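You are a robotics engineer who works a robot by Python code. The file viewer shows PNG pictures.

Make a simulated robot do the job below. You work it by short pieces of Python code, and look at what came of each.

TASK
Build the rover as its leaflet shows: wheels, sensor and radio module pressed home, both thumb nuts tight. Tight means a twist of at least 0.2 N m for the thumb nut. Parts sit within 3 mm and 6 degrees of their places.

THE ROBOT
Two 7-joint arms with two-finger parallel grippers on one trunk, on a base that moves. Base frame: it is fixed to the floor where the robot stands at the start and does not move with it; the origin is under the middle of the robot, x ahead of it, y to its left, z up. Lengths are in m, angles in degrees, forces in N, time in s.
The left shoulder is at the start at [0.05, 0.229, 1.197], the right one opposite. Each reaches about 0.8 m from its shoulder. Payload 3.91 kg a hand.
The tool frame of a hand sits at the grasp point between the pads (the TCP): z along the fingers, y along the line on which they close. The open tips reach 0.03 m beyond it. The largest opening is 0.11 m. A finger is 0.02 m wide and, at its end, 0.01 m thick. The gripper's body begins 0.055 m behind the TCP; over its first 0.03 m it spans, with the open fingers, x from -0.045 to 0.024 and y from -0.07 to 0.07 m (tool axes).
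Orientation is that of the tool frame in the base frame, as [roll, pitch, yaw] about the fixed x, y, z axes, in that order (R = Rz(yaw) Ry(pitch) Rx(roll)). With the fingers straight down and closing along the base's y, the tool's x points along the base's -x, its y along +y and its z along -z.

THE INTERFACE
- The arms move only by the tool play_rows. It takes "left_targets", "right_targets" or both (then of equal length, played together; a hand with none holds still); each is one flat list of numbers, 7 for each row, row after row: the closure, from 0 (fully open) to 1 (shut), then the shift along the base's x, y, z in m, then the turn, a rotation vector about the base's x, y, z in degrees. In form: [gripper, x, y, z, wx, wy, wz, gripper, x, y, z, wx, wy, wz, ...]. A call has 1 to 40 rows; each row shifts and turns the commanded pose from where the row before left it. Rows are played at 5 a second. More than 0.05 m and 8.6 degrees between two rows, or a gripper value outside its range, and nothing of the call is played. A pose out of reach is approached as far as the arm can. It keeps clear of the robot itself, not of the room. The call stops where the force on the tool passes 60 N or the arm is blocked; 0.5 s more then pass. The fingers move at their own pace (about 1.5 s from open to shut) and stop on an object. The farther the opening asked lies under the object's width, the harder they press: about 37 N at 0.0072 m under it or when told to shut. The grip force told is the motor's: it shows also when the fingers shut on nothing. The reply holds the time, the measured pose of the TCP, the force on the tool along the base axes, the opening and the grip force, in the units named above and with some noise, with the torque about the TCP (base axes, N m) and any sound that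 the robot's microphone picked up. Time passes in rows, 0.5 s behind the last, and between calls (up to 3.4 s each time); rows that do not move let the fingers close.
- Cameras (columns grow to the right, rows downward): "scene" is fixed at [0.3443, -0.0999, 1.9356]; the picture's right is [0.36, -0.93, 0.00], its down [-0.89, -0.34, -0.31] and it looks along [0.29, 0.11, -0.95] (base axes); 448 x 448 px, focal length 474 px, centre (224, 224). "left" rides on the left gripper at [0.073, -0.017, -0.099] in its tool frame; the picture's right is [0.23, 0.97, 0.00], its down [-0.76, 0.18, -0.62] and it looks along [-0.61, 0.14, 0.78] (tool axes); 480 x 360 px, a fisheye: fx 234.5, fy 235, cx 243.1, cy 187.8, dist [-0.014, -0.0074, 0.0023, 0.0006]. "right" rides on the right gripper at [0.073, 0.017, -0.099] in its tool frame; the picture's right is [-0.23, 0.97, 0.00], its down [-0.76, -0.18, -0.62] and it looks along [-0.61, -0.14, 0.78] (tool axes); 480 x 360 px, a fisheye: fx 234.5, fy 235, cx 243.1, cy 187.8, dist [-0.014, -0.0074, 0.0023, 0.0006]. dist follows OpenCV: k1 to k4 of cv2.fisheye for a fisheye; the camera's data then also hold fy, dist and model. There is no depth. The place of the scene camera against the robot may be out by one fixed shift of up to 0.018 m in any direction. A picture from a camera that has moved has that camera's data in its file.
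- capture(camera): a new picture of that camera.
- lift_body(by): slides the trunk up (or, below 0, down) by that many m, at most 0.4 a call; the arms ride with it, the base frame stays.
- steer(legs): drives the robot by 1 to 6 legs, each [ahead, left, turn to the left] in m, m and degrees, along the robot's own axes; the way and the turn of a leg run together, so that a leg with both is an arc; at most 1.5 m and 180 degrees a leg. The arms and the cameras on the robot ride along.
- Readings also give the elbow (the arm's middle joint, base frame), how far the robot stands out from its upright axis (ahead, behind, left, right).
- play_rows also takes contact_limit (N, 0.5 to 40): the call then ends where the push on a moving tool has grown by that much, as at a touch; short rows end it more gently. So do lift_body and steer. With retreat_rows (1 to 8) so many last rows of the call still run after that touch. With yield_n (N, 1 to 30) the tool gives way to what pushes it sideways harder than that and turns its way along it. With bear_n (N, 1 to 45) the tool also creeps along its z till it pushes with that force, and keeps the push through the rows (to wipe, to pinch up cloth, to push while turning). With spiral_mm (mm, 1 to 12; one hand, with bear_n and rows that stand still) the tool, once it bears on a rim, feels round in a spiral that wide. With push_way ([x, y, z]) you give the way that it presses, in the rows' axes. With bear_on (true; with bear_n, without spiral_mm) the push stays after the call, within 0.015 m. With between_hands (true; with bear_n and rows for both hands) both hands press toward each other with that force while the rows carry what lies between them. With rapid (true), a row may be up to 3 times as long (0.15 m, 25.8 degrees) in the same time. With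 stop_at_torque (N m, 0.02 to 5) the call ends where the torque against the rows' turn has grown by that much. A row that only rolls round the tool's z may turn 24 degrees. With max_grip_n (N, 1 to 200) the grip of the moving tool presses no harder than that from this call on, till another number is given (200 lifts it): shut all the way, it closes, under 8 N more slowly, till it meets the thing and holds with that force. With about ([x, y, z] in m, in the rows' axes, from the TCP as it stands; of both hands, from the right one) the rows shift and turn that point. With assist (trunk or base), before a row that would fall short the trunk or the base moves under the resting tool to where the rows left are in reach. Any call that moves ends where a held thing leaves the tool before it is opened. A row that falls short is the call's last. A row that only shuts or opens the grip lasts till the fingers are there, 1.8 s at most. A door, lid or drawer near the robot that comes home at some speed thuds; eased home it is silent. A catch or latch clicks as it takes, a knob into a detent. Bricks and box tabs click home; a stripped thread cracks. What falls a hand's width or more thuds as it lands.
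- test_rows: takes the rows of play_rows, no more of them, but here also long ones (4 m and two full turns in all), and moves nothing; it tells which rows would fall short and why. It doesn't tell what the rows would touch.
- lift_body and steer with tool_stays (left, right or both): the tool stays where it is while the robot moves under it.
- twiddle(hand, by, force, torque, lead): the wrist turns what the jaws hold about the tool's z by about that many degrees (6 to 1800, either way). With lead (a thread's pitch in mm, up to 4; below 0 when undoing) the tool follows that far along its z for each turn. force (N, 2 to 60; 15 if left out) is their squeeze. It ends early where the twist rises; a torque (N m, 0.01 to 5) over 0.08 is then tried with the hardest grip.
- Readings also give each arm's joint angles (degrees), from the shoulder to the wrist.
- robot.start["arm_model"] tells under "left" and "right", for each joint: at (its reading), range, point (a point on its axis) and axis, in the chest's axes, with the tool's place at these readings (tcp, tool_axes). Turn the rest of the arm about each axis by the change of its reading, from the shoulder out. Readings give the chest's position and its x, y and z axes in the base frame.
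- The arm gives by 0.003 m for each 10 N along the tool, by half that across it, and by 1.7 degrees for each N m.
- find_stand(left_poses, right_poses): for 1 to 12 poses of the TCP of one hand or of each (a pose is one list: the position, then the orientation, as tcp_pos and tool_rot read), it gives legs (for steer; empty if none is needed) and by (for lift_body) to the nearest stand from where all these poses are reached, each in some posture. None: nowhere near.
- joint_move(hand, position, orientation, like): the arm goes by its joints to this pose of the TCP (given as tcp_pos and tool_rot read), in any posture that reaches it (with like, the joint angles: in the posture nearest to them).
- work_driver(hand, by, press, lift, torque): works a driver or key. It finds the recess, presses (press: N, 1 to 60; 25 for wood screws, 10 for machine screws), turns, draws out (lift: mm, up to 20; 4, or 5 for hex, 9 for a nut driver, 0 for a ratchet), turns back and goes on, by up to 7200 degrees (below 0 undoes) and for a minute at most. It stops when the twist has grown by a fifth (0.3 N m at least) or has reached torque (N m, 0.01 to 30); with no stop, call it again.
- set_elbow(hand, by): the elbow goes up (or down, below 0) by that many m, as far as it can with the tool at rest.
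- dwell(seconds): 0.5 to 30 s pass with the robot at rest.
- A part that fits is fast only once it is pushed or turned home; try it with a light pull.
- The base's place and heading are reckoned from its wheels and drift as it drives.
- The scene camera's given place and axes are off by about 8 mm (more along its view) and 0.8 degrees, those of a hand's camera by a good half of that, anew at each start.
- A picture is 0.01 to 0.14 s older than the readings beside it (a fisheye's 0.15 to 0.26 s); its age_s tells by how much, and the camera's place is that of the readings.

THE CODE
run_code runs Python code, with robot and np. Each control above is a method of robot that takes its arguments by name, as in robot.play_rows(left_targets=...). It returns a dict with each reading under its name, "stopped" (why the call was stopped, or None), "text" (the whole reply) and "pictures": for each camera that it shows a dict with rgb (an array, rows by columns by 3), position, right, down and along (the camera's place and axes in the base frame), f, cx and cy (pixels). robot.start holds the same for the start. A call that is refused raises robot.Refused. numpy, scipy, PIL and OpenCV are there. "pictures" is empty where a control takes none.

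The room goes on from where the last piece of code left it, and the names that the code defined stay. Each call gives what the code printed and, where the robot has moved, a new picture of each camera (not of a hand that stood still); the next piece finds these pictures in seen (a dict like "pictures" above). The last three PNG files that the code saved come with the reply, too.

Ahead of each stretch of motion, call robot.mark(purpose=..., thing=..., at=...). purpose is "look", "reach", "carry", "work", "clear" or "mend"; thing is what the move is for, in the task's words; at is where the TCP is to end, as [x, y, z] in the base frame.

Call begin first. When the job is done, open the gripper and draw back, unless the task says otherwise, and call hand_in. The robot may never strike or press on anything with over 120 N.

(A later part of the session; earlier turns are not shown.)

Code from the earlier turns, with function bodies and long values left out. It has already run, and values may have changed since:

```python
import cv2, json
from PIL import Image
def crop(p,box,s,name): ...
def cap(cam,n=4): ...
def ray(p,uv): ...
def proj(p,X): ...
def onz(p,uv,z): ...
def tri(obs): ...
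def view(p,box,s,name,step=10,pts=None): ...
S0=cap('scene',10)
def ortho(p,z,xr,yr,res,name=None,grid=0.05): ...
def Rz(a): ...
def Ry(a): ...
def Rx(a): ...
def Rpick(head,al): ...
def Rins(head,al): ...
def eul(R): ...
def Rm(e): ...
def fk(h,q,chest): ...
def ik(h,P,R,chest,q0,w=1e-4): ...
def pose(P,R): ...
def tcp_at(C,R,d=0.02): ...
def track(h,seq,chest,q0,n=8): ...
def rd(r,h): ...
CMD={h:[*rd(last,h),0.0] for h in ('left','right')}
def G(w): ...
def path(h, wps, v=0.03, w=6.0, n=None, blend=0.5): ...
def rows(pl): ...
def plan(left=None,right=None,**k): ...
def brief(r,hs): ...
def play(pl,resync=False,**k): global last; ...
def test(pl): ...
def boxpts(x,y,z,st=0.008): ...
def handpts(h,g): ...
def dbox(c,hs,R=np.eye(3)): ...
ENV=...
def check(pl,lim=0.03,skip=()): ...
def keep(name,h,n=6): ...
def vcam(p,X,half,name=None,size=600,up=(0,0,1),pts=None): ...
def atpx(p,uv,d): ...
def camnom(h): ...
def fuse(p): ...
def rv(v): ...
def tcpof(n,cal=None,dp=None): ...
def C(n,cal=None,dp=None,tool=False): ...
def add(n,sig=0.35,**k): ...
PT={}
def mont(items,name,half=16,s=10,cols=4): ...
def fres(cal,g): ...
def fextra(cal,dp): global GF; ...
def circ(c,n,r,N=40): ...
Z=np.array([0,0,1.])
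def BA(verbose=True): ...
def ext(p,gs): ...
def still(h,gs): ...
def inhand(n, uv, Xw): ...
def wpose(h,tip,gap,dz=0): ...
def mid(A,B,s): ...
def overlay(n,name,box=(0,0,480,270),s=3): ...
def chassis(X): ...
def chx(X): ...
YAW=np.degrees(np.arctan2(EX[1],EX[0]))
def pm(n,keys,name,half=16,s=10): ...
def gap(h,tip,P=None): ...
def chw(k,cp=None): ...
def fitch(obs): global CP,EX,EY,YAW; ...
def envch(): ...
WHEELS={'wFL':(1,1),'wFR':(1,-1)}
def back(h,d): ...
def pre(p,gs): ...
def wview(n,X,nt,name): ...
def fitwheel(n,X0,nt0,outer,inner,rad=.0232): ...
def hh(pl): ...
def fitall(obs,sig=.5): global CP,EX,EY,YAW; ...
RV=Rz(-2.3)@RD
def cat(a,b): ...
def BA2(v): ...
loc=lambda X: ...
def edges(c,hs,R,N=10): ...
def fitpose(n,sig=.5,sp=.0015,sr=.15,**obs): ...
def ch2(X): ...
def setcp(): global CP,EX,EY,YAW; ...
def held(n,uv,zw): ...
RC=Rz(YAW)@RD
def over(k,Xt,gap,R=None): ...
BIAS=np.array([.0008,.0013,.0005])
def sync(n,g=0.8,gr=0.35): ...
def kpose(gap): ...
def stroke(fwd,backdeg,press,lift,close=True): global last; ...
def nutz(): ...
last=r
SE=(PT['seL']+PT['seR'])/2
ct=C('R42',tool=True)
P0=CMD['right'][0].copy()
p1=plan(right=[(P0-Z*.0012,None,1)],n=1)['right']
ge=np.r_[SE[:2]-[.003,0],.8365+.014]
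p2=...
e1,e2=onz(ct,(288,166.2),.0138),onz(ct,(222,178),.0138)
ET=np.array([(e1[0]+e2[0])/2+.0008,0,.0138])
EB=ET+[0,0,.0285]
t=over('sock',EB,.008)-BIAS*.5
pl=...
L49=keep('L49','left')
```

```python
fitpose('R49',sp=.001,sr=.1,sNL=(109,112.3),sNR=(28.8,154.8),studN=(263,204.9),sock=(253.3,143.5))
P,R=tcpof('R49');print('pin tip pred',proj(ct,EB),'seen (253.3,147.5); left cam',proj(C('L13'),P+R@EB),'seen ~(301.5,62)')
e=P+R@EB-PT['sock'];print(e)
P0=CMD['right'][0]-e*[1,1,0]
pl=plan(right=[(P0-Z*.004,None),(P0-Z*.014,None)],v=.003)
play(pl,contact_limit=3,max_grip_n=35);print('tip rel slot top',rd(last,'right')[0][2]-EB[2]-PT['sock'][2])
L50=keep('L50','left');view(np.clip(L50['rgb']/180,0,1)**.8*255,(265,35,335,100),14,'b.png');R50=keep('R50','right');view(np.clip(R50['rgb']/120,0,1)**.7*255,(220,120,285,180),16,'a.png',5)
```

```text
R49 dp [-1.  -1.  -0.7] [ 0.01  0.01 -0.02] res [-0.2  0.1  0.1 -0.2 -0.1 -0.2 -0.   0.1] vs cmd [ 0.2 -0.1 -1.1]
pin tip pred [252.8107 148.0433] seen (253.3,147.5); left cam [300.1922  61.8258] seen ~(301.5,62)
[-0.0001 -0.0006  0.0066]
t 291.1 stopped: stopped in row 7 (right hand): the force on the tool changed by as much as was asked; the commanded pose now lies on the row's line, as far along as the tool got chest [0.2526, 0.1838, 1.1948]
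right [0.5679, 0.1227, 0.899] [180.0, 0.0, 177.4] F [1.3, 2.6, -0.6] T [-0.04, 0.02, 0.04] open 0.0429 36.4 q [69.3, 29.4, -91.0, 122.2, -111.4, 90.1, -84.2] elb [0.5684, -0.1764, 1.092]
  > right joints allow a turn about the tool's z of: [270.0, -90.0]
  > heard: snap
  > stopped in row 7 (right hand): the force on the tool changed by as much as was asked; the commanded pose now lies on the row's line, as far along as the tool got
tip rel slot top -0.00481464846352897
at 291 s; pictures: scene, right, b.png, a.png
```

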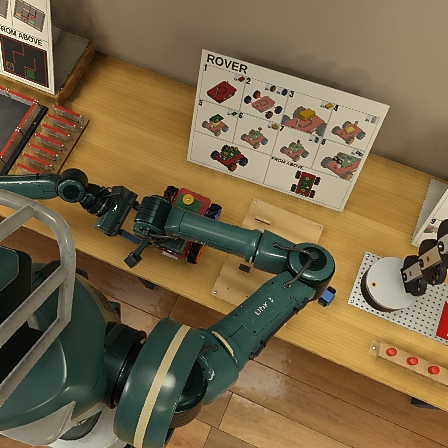

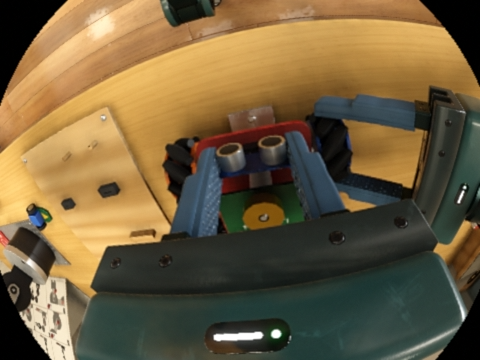

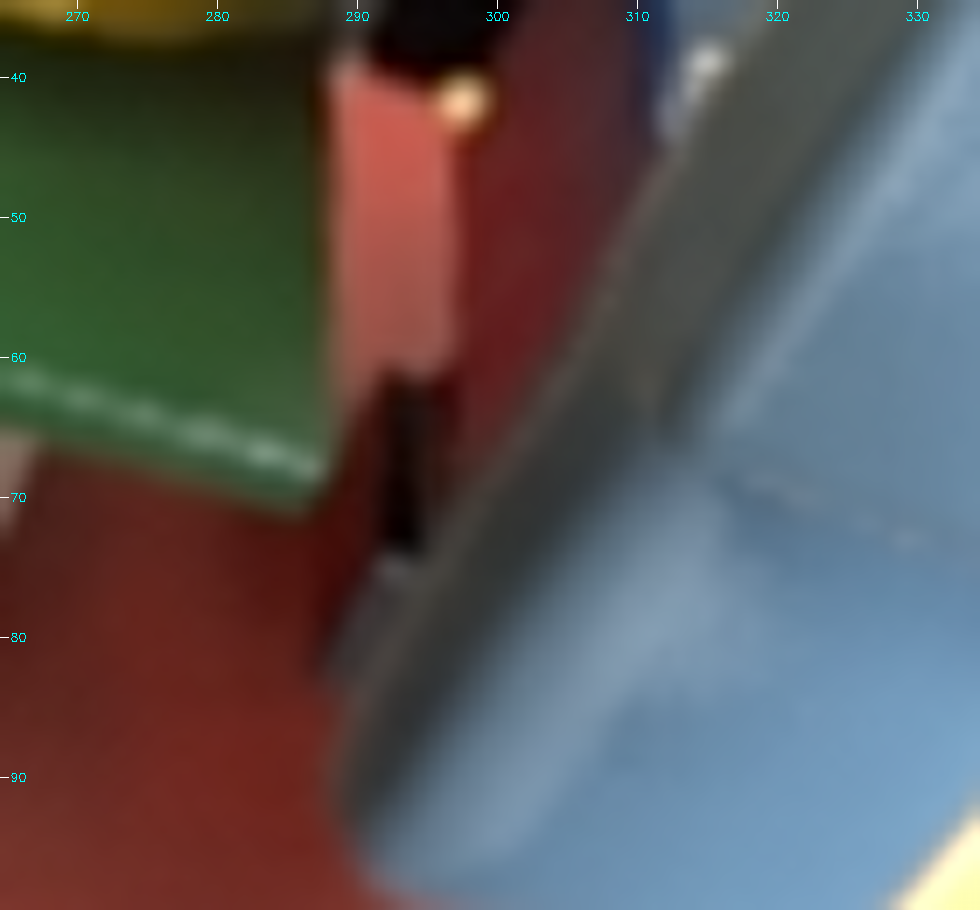

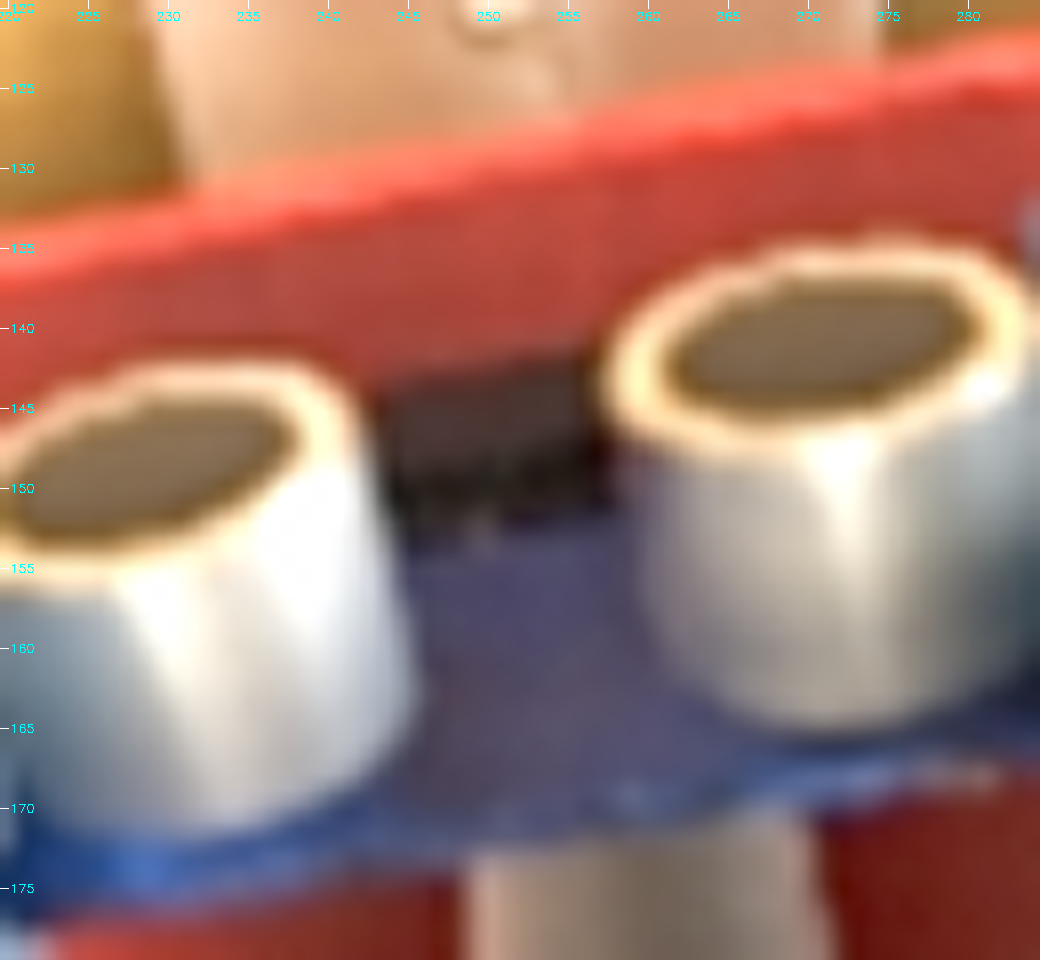

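```python
P0=CMD['right'][0].copy()
robot.mark(purpose='work',thing='sensor',at=P0.tolist())
pl=plan(right=[(P0+[.0002,.0005,-.0035],None)],n=2);pl['right']=ext(pl['right'],[1]*2);r=play(pl)
f=r['right_mean force'][2];d=float(np.clip((f+3)*.0003,.003,.0052));print(d)
pl=plan(right=[(CMD['right'][0]+Z*d,None)],n=3);pl['right']=ext(pl['right'],[1]*3);r=play(pl)
R51=keep('R51','right');view(np.clip(R51['rgb']/120,0,1)**.7*255,(220,120,285,180),16,'a.png',5)
```

```text
t 292.0 stopped: None chest [0.2522, 0.1838, 1.1949]
right [0.5679, 0.1228, 0.899] [180.0, 0.0, 177.4] F [-0.3, -0.9, 7.5] T [-0.06, 0.06, -0.02] open 0.0429 36.8 q [69.2, 29.3, -91.1, 122.1, -111.4, 90.1, -84.3] elb [0.5684, -0.1764, 1.092]
  > left_mean force: [-0.08, -0.2, -0.07]
  > right_mean force: [0.47, -0.59, 8.13]
  > right joints allow a turn about the tool's z of: [270.0, -90.0]
  err mm [-0.2 -0.4  3.5] deg [0. 0. 0.]
0.003339
t 293.3 stopped: None chest [0.2525, 0.1838, 1.1948]
right [0.568, 0.1228, 0.899] [-180.0, 0.1, 177.4] F [1.4, -0.1, 0.1] T [-0.01, 0.04, 0.1] open 0.0429 35.6 q [69.3, 29.3, -91.1, 122.1, -111.2, 90.2, -84.3] elb [0.5646, -0.1775, 1.0953]
  > left_mean force: [-0.54, -1.01, -0.3]
  > right_mean force: [0.91, 0.85, -0.11]
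  > right joints allow a turn about the tool's z of: [270.0, -90.0]
  err mm [-0.1 -0.4  0.2] deg [-0.  -0.1  0. ]
at 293 s; pictures: scene, a.png
```

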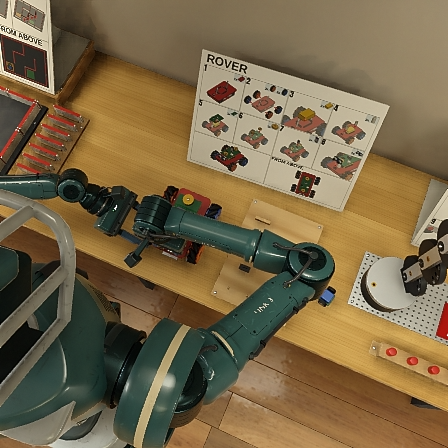

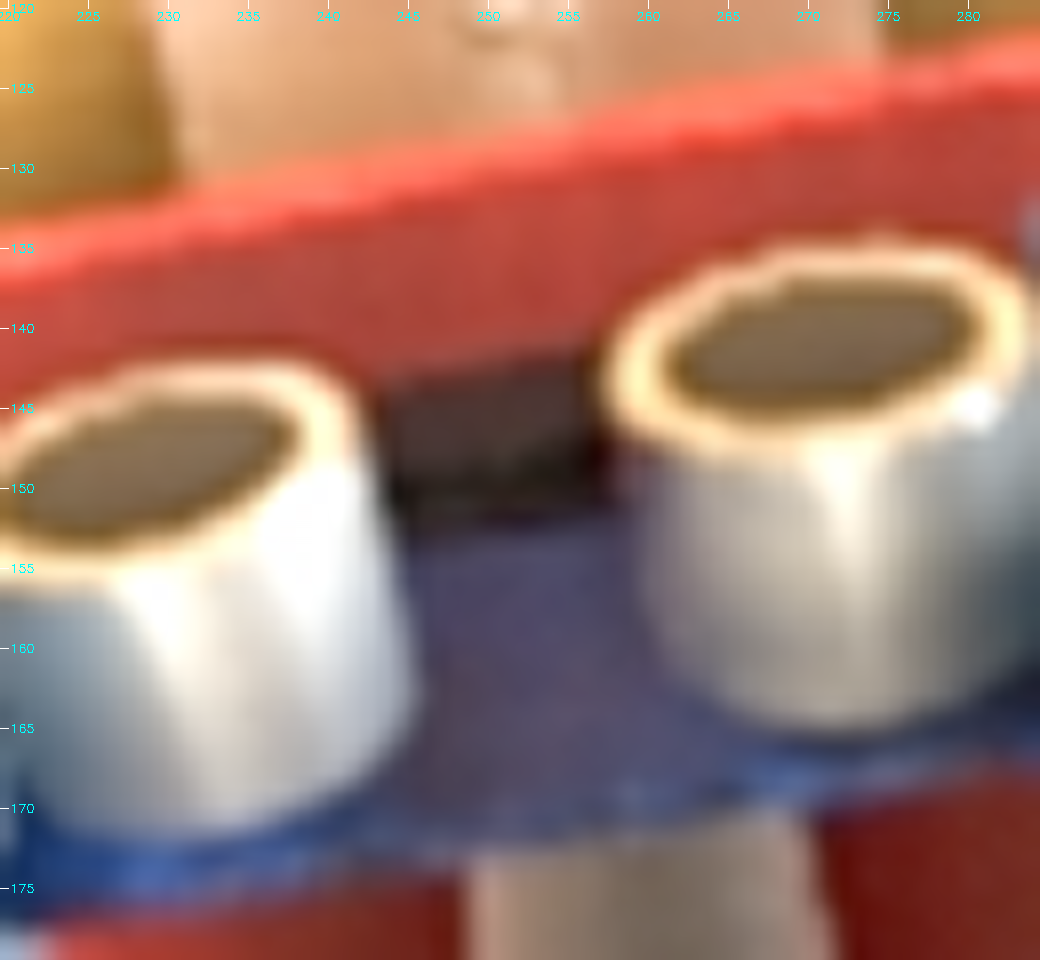

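```python
pl=plan(right=[(CMD['right'][0]+Z*.0015,None)],n=2);pl['right']=ext(pl['right'],[1]*3);r=play(pl)
R52=keep('R52','right');view(np.clip(R52['rgb']/120,0,1)**.7*255,(220,120,285,180),16,'a.png',5)
```

```text
t 294.4 stopped: None chest [0.2527, 0.1838, 1.1948]
right [0.5676, 0.123, 0.899] [-180.0, 0.2, 177.5] F [2.8, -1.0, -2.7] T [-0.06, -0.03, 0.09] open 0.0429 35.6 q [69.3, 29.2, -91.1, 122.3, -111.5, 90.3, -84.0] elb [0.5663, -0.1798, 1.0943]
  > left_mean force: [-1.24, -0.22, -0.1]
  > right_mean force: [2.47, 0.1, -2.49]
  > right joints allow a turn about the tool's z of: [270.0, -90.0]
  err mm [-0.5 -0.2 -1.3] deg [-0.01 -0.2   0.1 ]
at 294 s; pictures: scene, a.png
```

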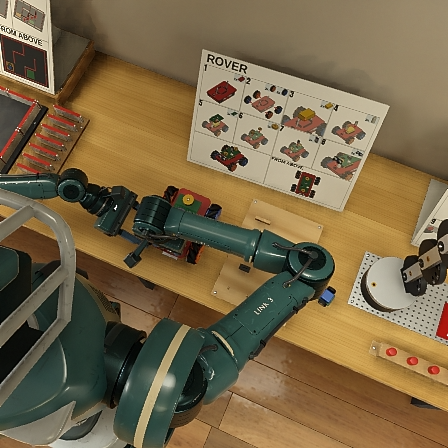

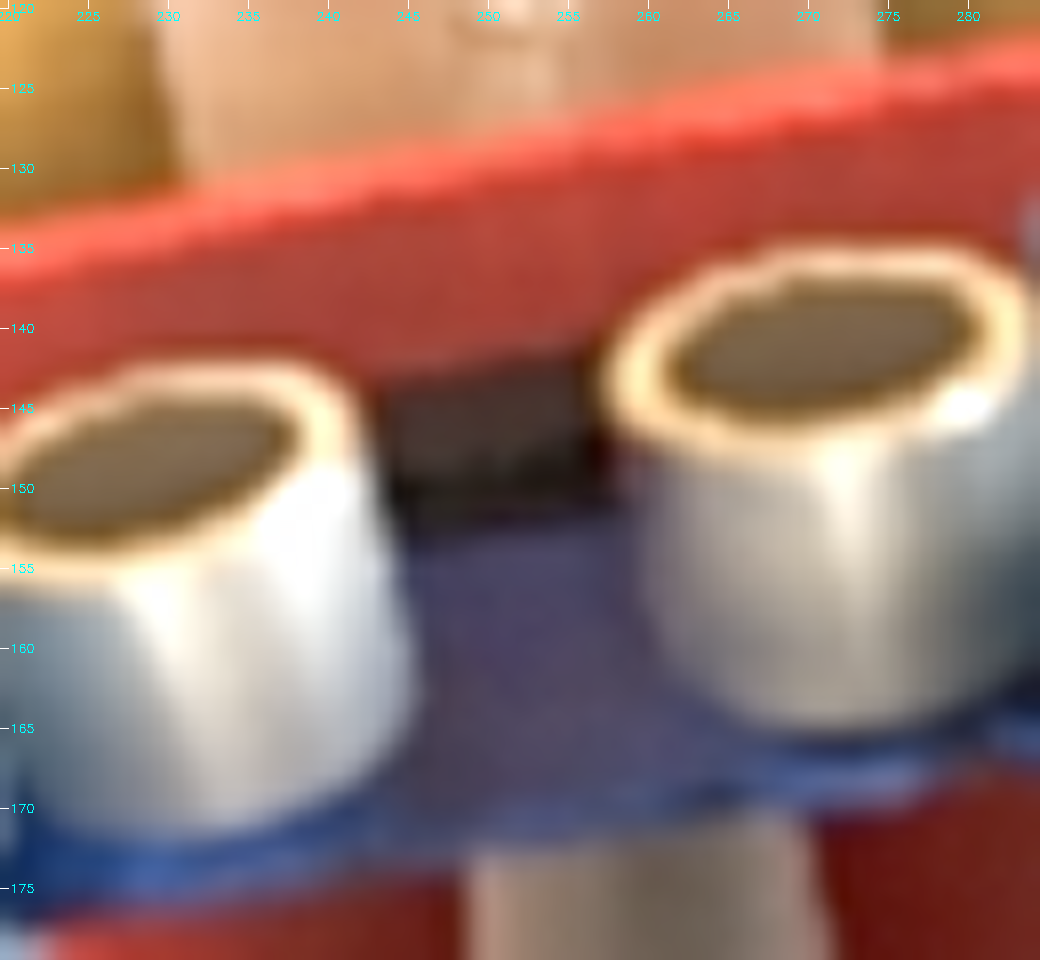

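```python
P0=CMD['right'][0]+[.0005,0,-.0014]
p1=plan(right=[(P0,None,1)],n=1)['right'];l1=still('left',[1])
CMD['right']=[p1[0][-1],p1[1][-1],G(.056)];CMD['left'][2]=G(.08)
p2=plan(right=[(P0+[-.002,0,.055],None),([.55,.04,1.01],None,G(.1))],left=[(back('left',.055),None),([.58,.33,.96],None,G(.1))])
pl={'right':ext(cat(p1,pre(p2['right'],[G(.056)]*3)),[G(.1)]),'left':ext(cat(l1,pre(p2['left'],[1,G(.08),G(.08)])),[G(.1)])};hh(pl)
robot.mark(purpose='clear',thing='rover',at=[.55,.04,1.01])
play(pl);R53=keep('R53','right');L53=keep('L53','left');S53=keep('S53','scene',10)
Image.fromarray(np.hstack([vcam(C('R53'),[.64,.12,.86],.11,size=700),vcam(C('L53'),[.64,.12,.86],.11,size=700)])).save('a.png')
view(S53,(130,170,240,280),10,'b.png')
d=np.abs(S53['rgb']/S53['rgb'][60:100,110:180].mean()-S0['rgb']/S0['rgb'][60:100,110:180].mean()).mean(-1);Image.fromarray(cv2.resize(np.clip(d*255,0,255).astype(np.uint8),None,fx=2,fy=2)).save('c.png')
```

```text
hand-hand [0.034 0.034 0.029 0.03  0.03  0.037 0.053 0.077 0.103 0.135 0.169 0.194 0.204 0.204]
t 297.8 stopped: None chest [0.2525, 0.1838, 1.1948]
right [0.5469, 0.0387, 1.0108] [179.7, 0.2, 177.6] F [0.1, -0.6, -0.3] T [0.0, -0.01, 0.03] open 0.1001 0.1 q [79.3, 47.4, -77.5, 137.7, -91.7, 98.2, -88.0] elb [0.5236, -0.2553, 1.1583]
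left [0.5779, 0.3284, 0.9628] [-179.8, -54.3, -92.8] F [-0.8, 0.3, 0.3] T [0.01, 0.02, -0.02] open 0.0991 0.0 q [40.0, 71.0, -59.4, 125.3, 114.0, -48.7, 117.9] elb [0.3851, 0.6993, 1.1123]
  > left joints allow a turn about the tool's z of: [290.0, -60.0]
  > right joints allow a turn about the tool's z of: [260.0, -80.0]
  err mm [-3.1 -1.3  0.8] deg [ 0.29 -0.21  0.2 ]
  err mm [-2.1 -1.6  2.8] deg [ 0.19 -0.21  0.44]
at 298 s; pictures: scene, right, left, a.png, b.png, c.png
```

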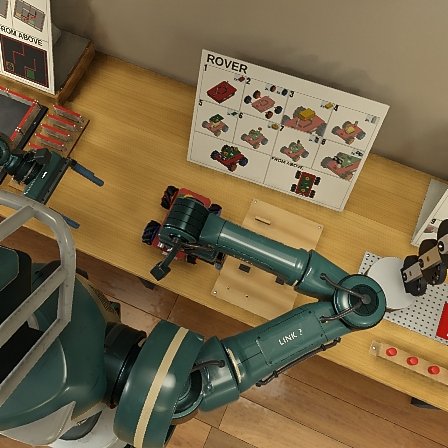

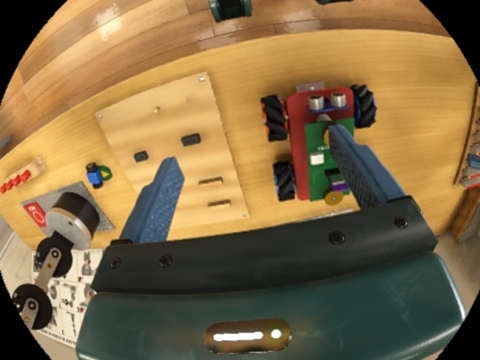

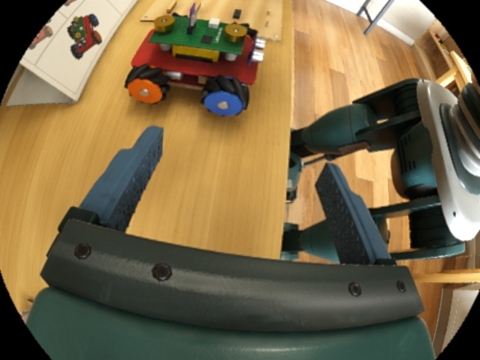

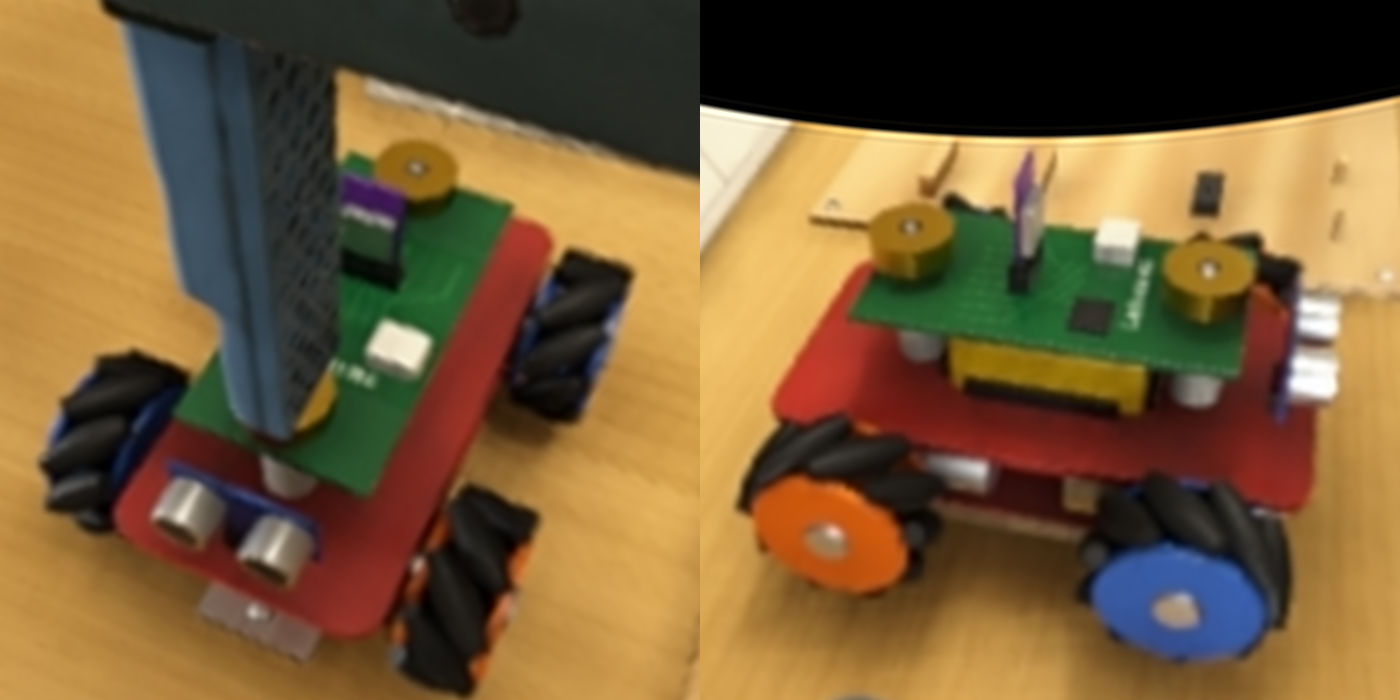

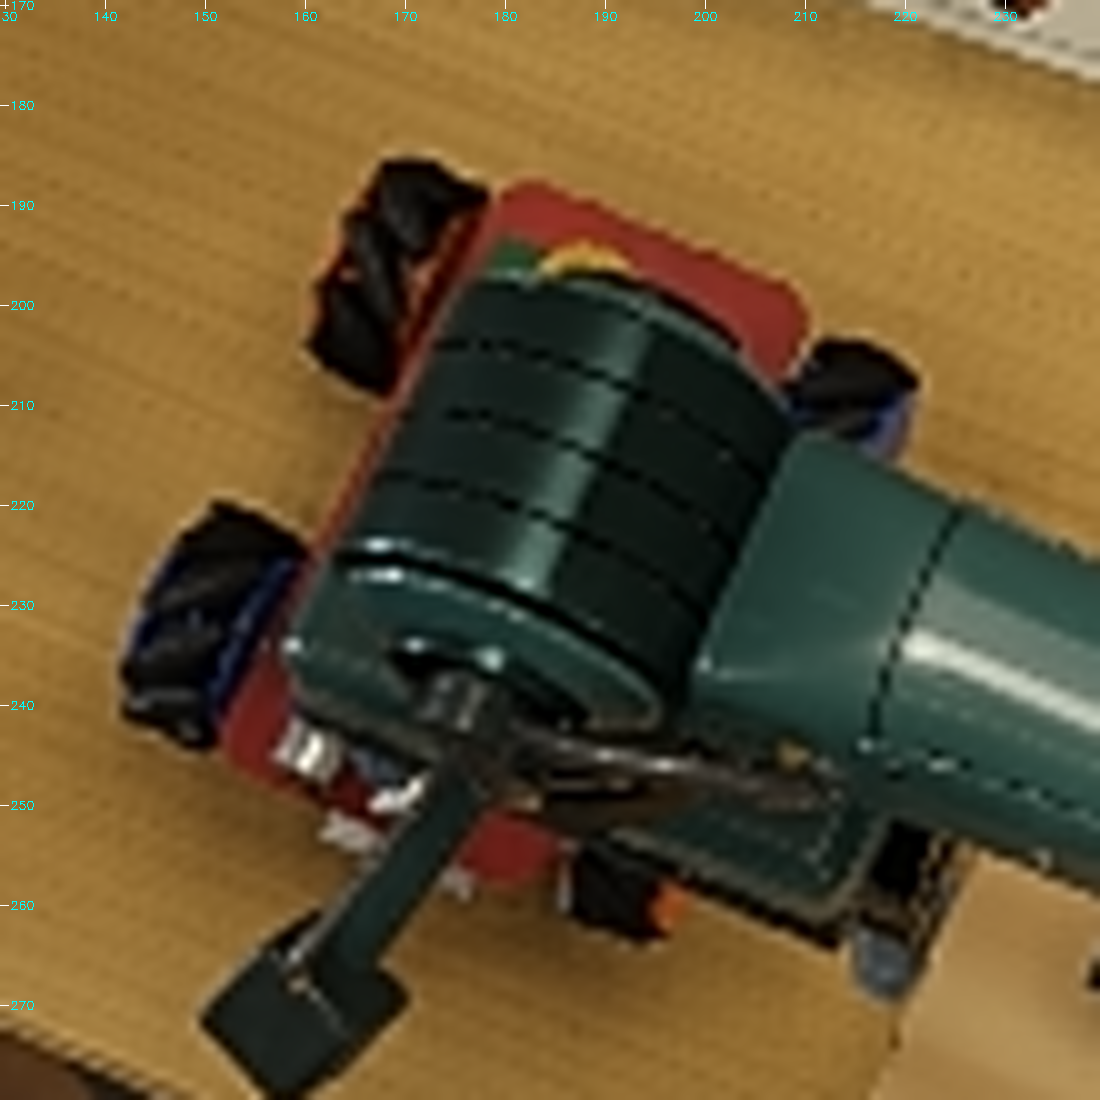

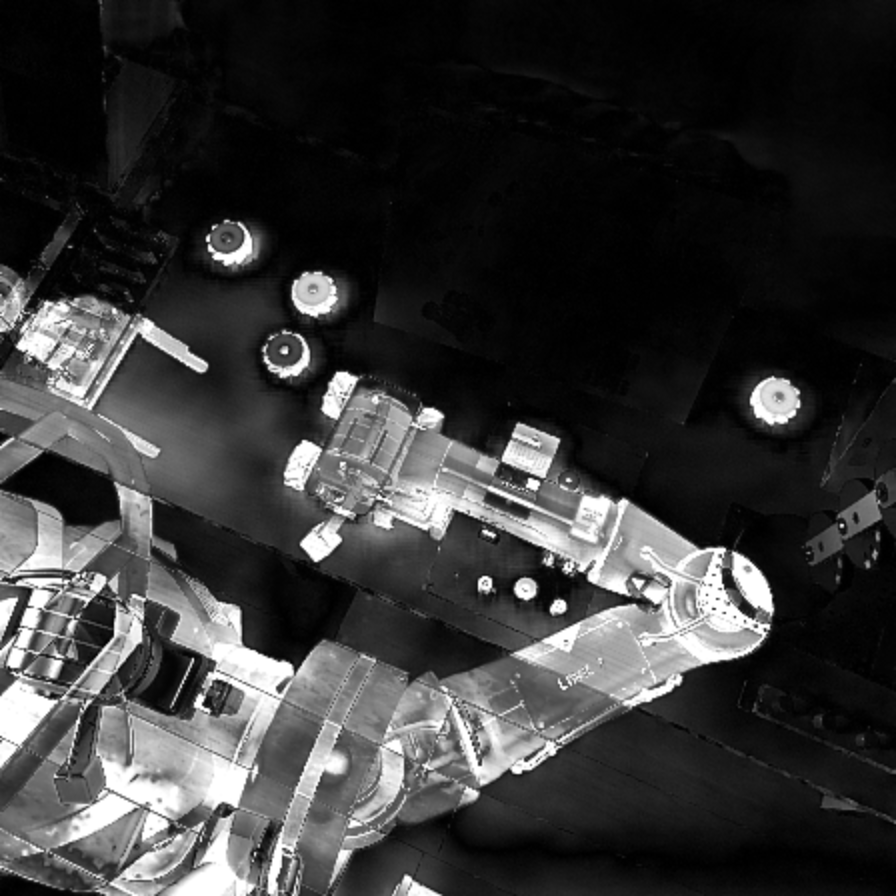

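```python
for k,(a,b) in WHEELS.items(): PT[k]=chw([a*.05,b*.0732,.8385])
PT['rtop']=chw([.0095,0,.925]);PT['stopL']=chw([-.0703,.0225,.885]);PT['stopR']=chw([-.0703,-.0225,.885])
pm('L53',['wFL','wNL','studF','studN'],'a.png');pm('R53',['studF','rtop','stopL','stopR'],'b.png');pm('R47',['wNR','wFR'],'c.png')
```

```text
L53 {'wFL': [142.4, 92.7], 'wNL': [220.9, 104.7], 'studF': [162.1, 20.5], 'studN': [233.3, 29.5]} pose err [-2.5 -2.9  2.5]
R53 {'studF': [334.0, 197.2], 'rtop': [341.9, 189.9], 'stopL': [349.0, 106.4], 'stopR': [310.0, 111.5]} pose err [-2.2 -1.6  0.9]
R47 {'wNR': [469.6, 100.5], 'wFR': [446.3, 189.7]} pose err [ 0.2  0.2 -1.1]
at 298 s; pictures: a.png, b.png, c.png
```

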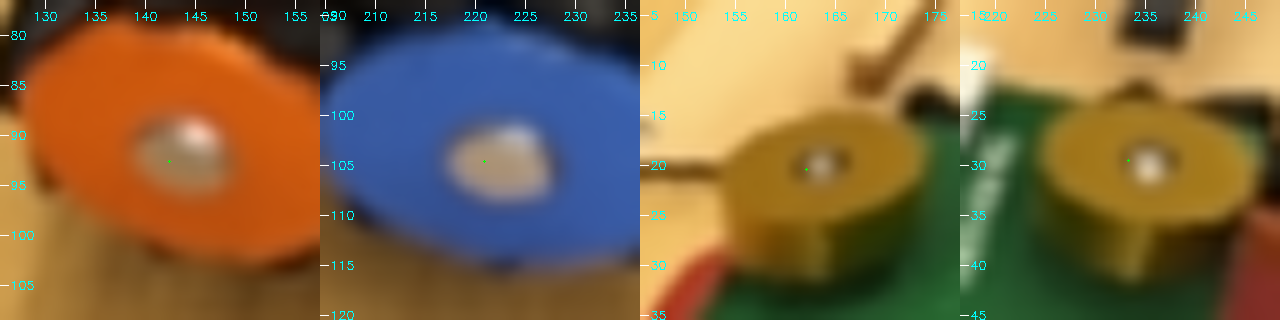

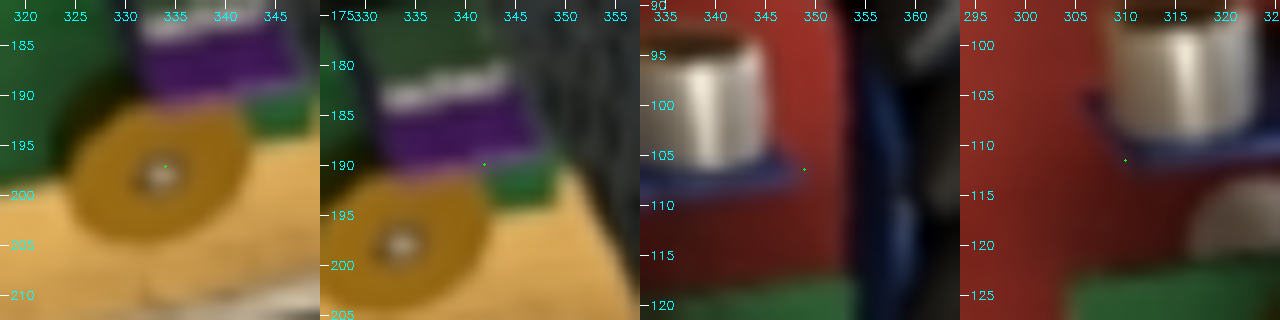

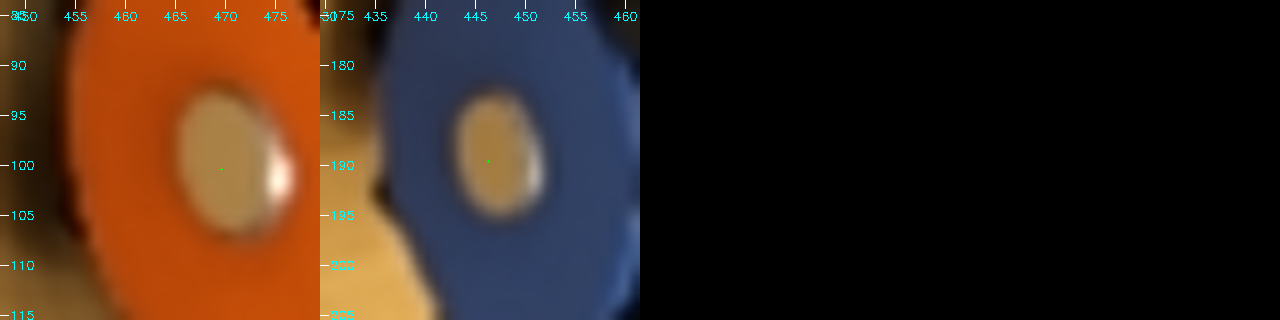

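Request:
hand_in()

```text
Handed in.
```

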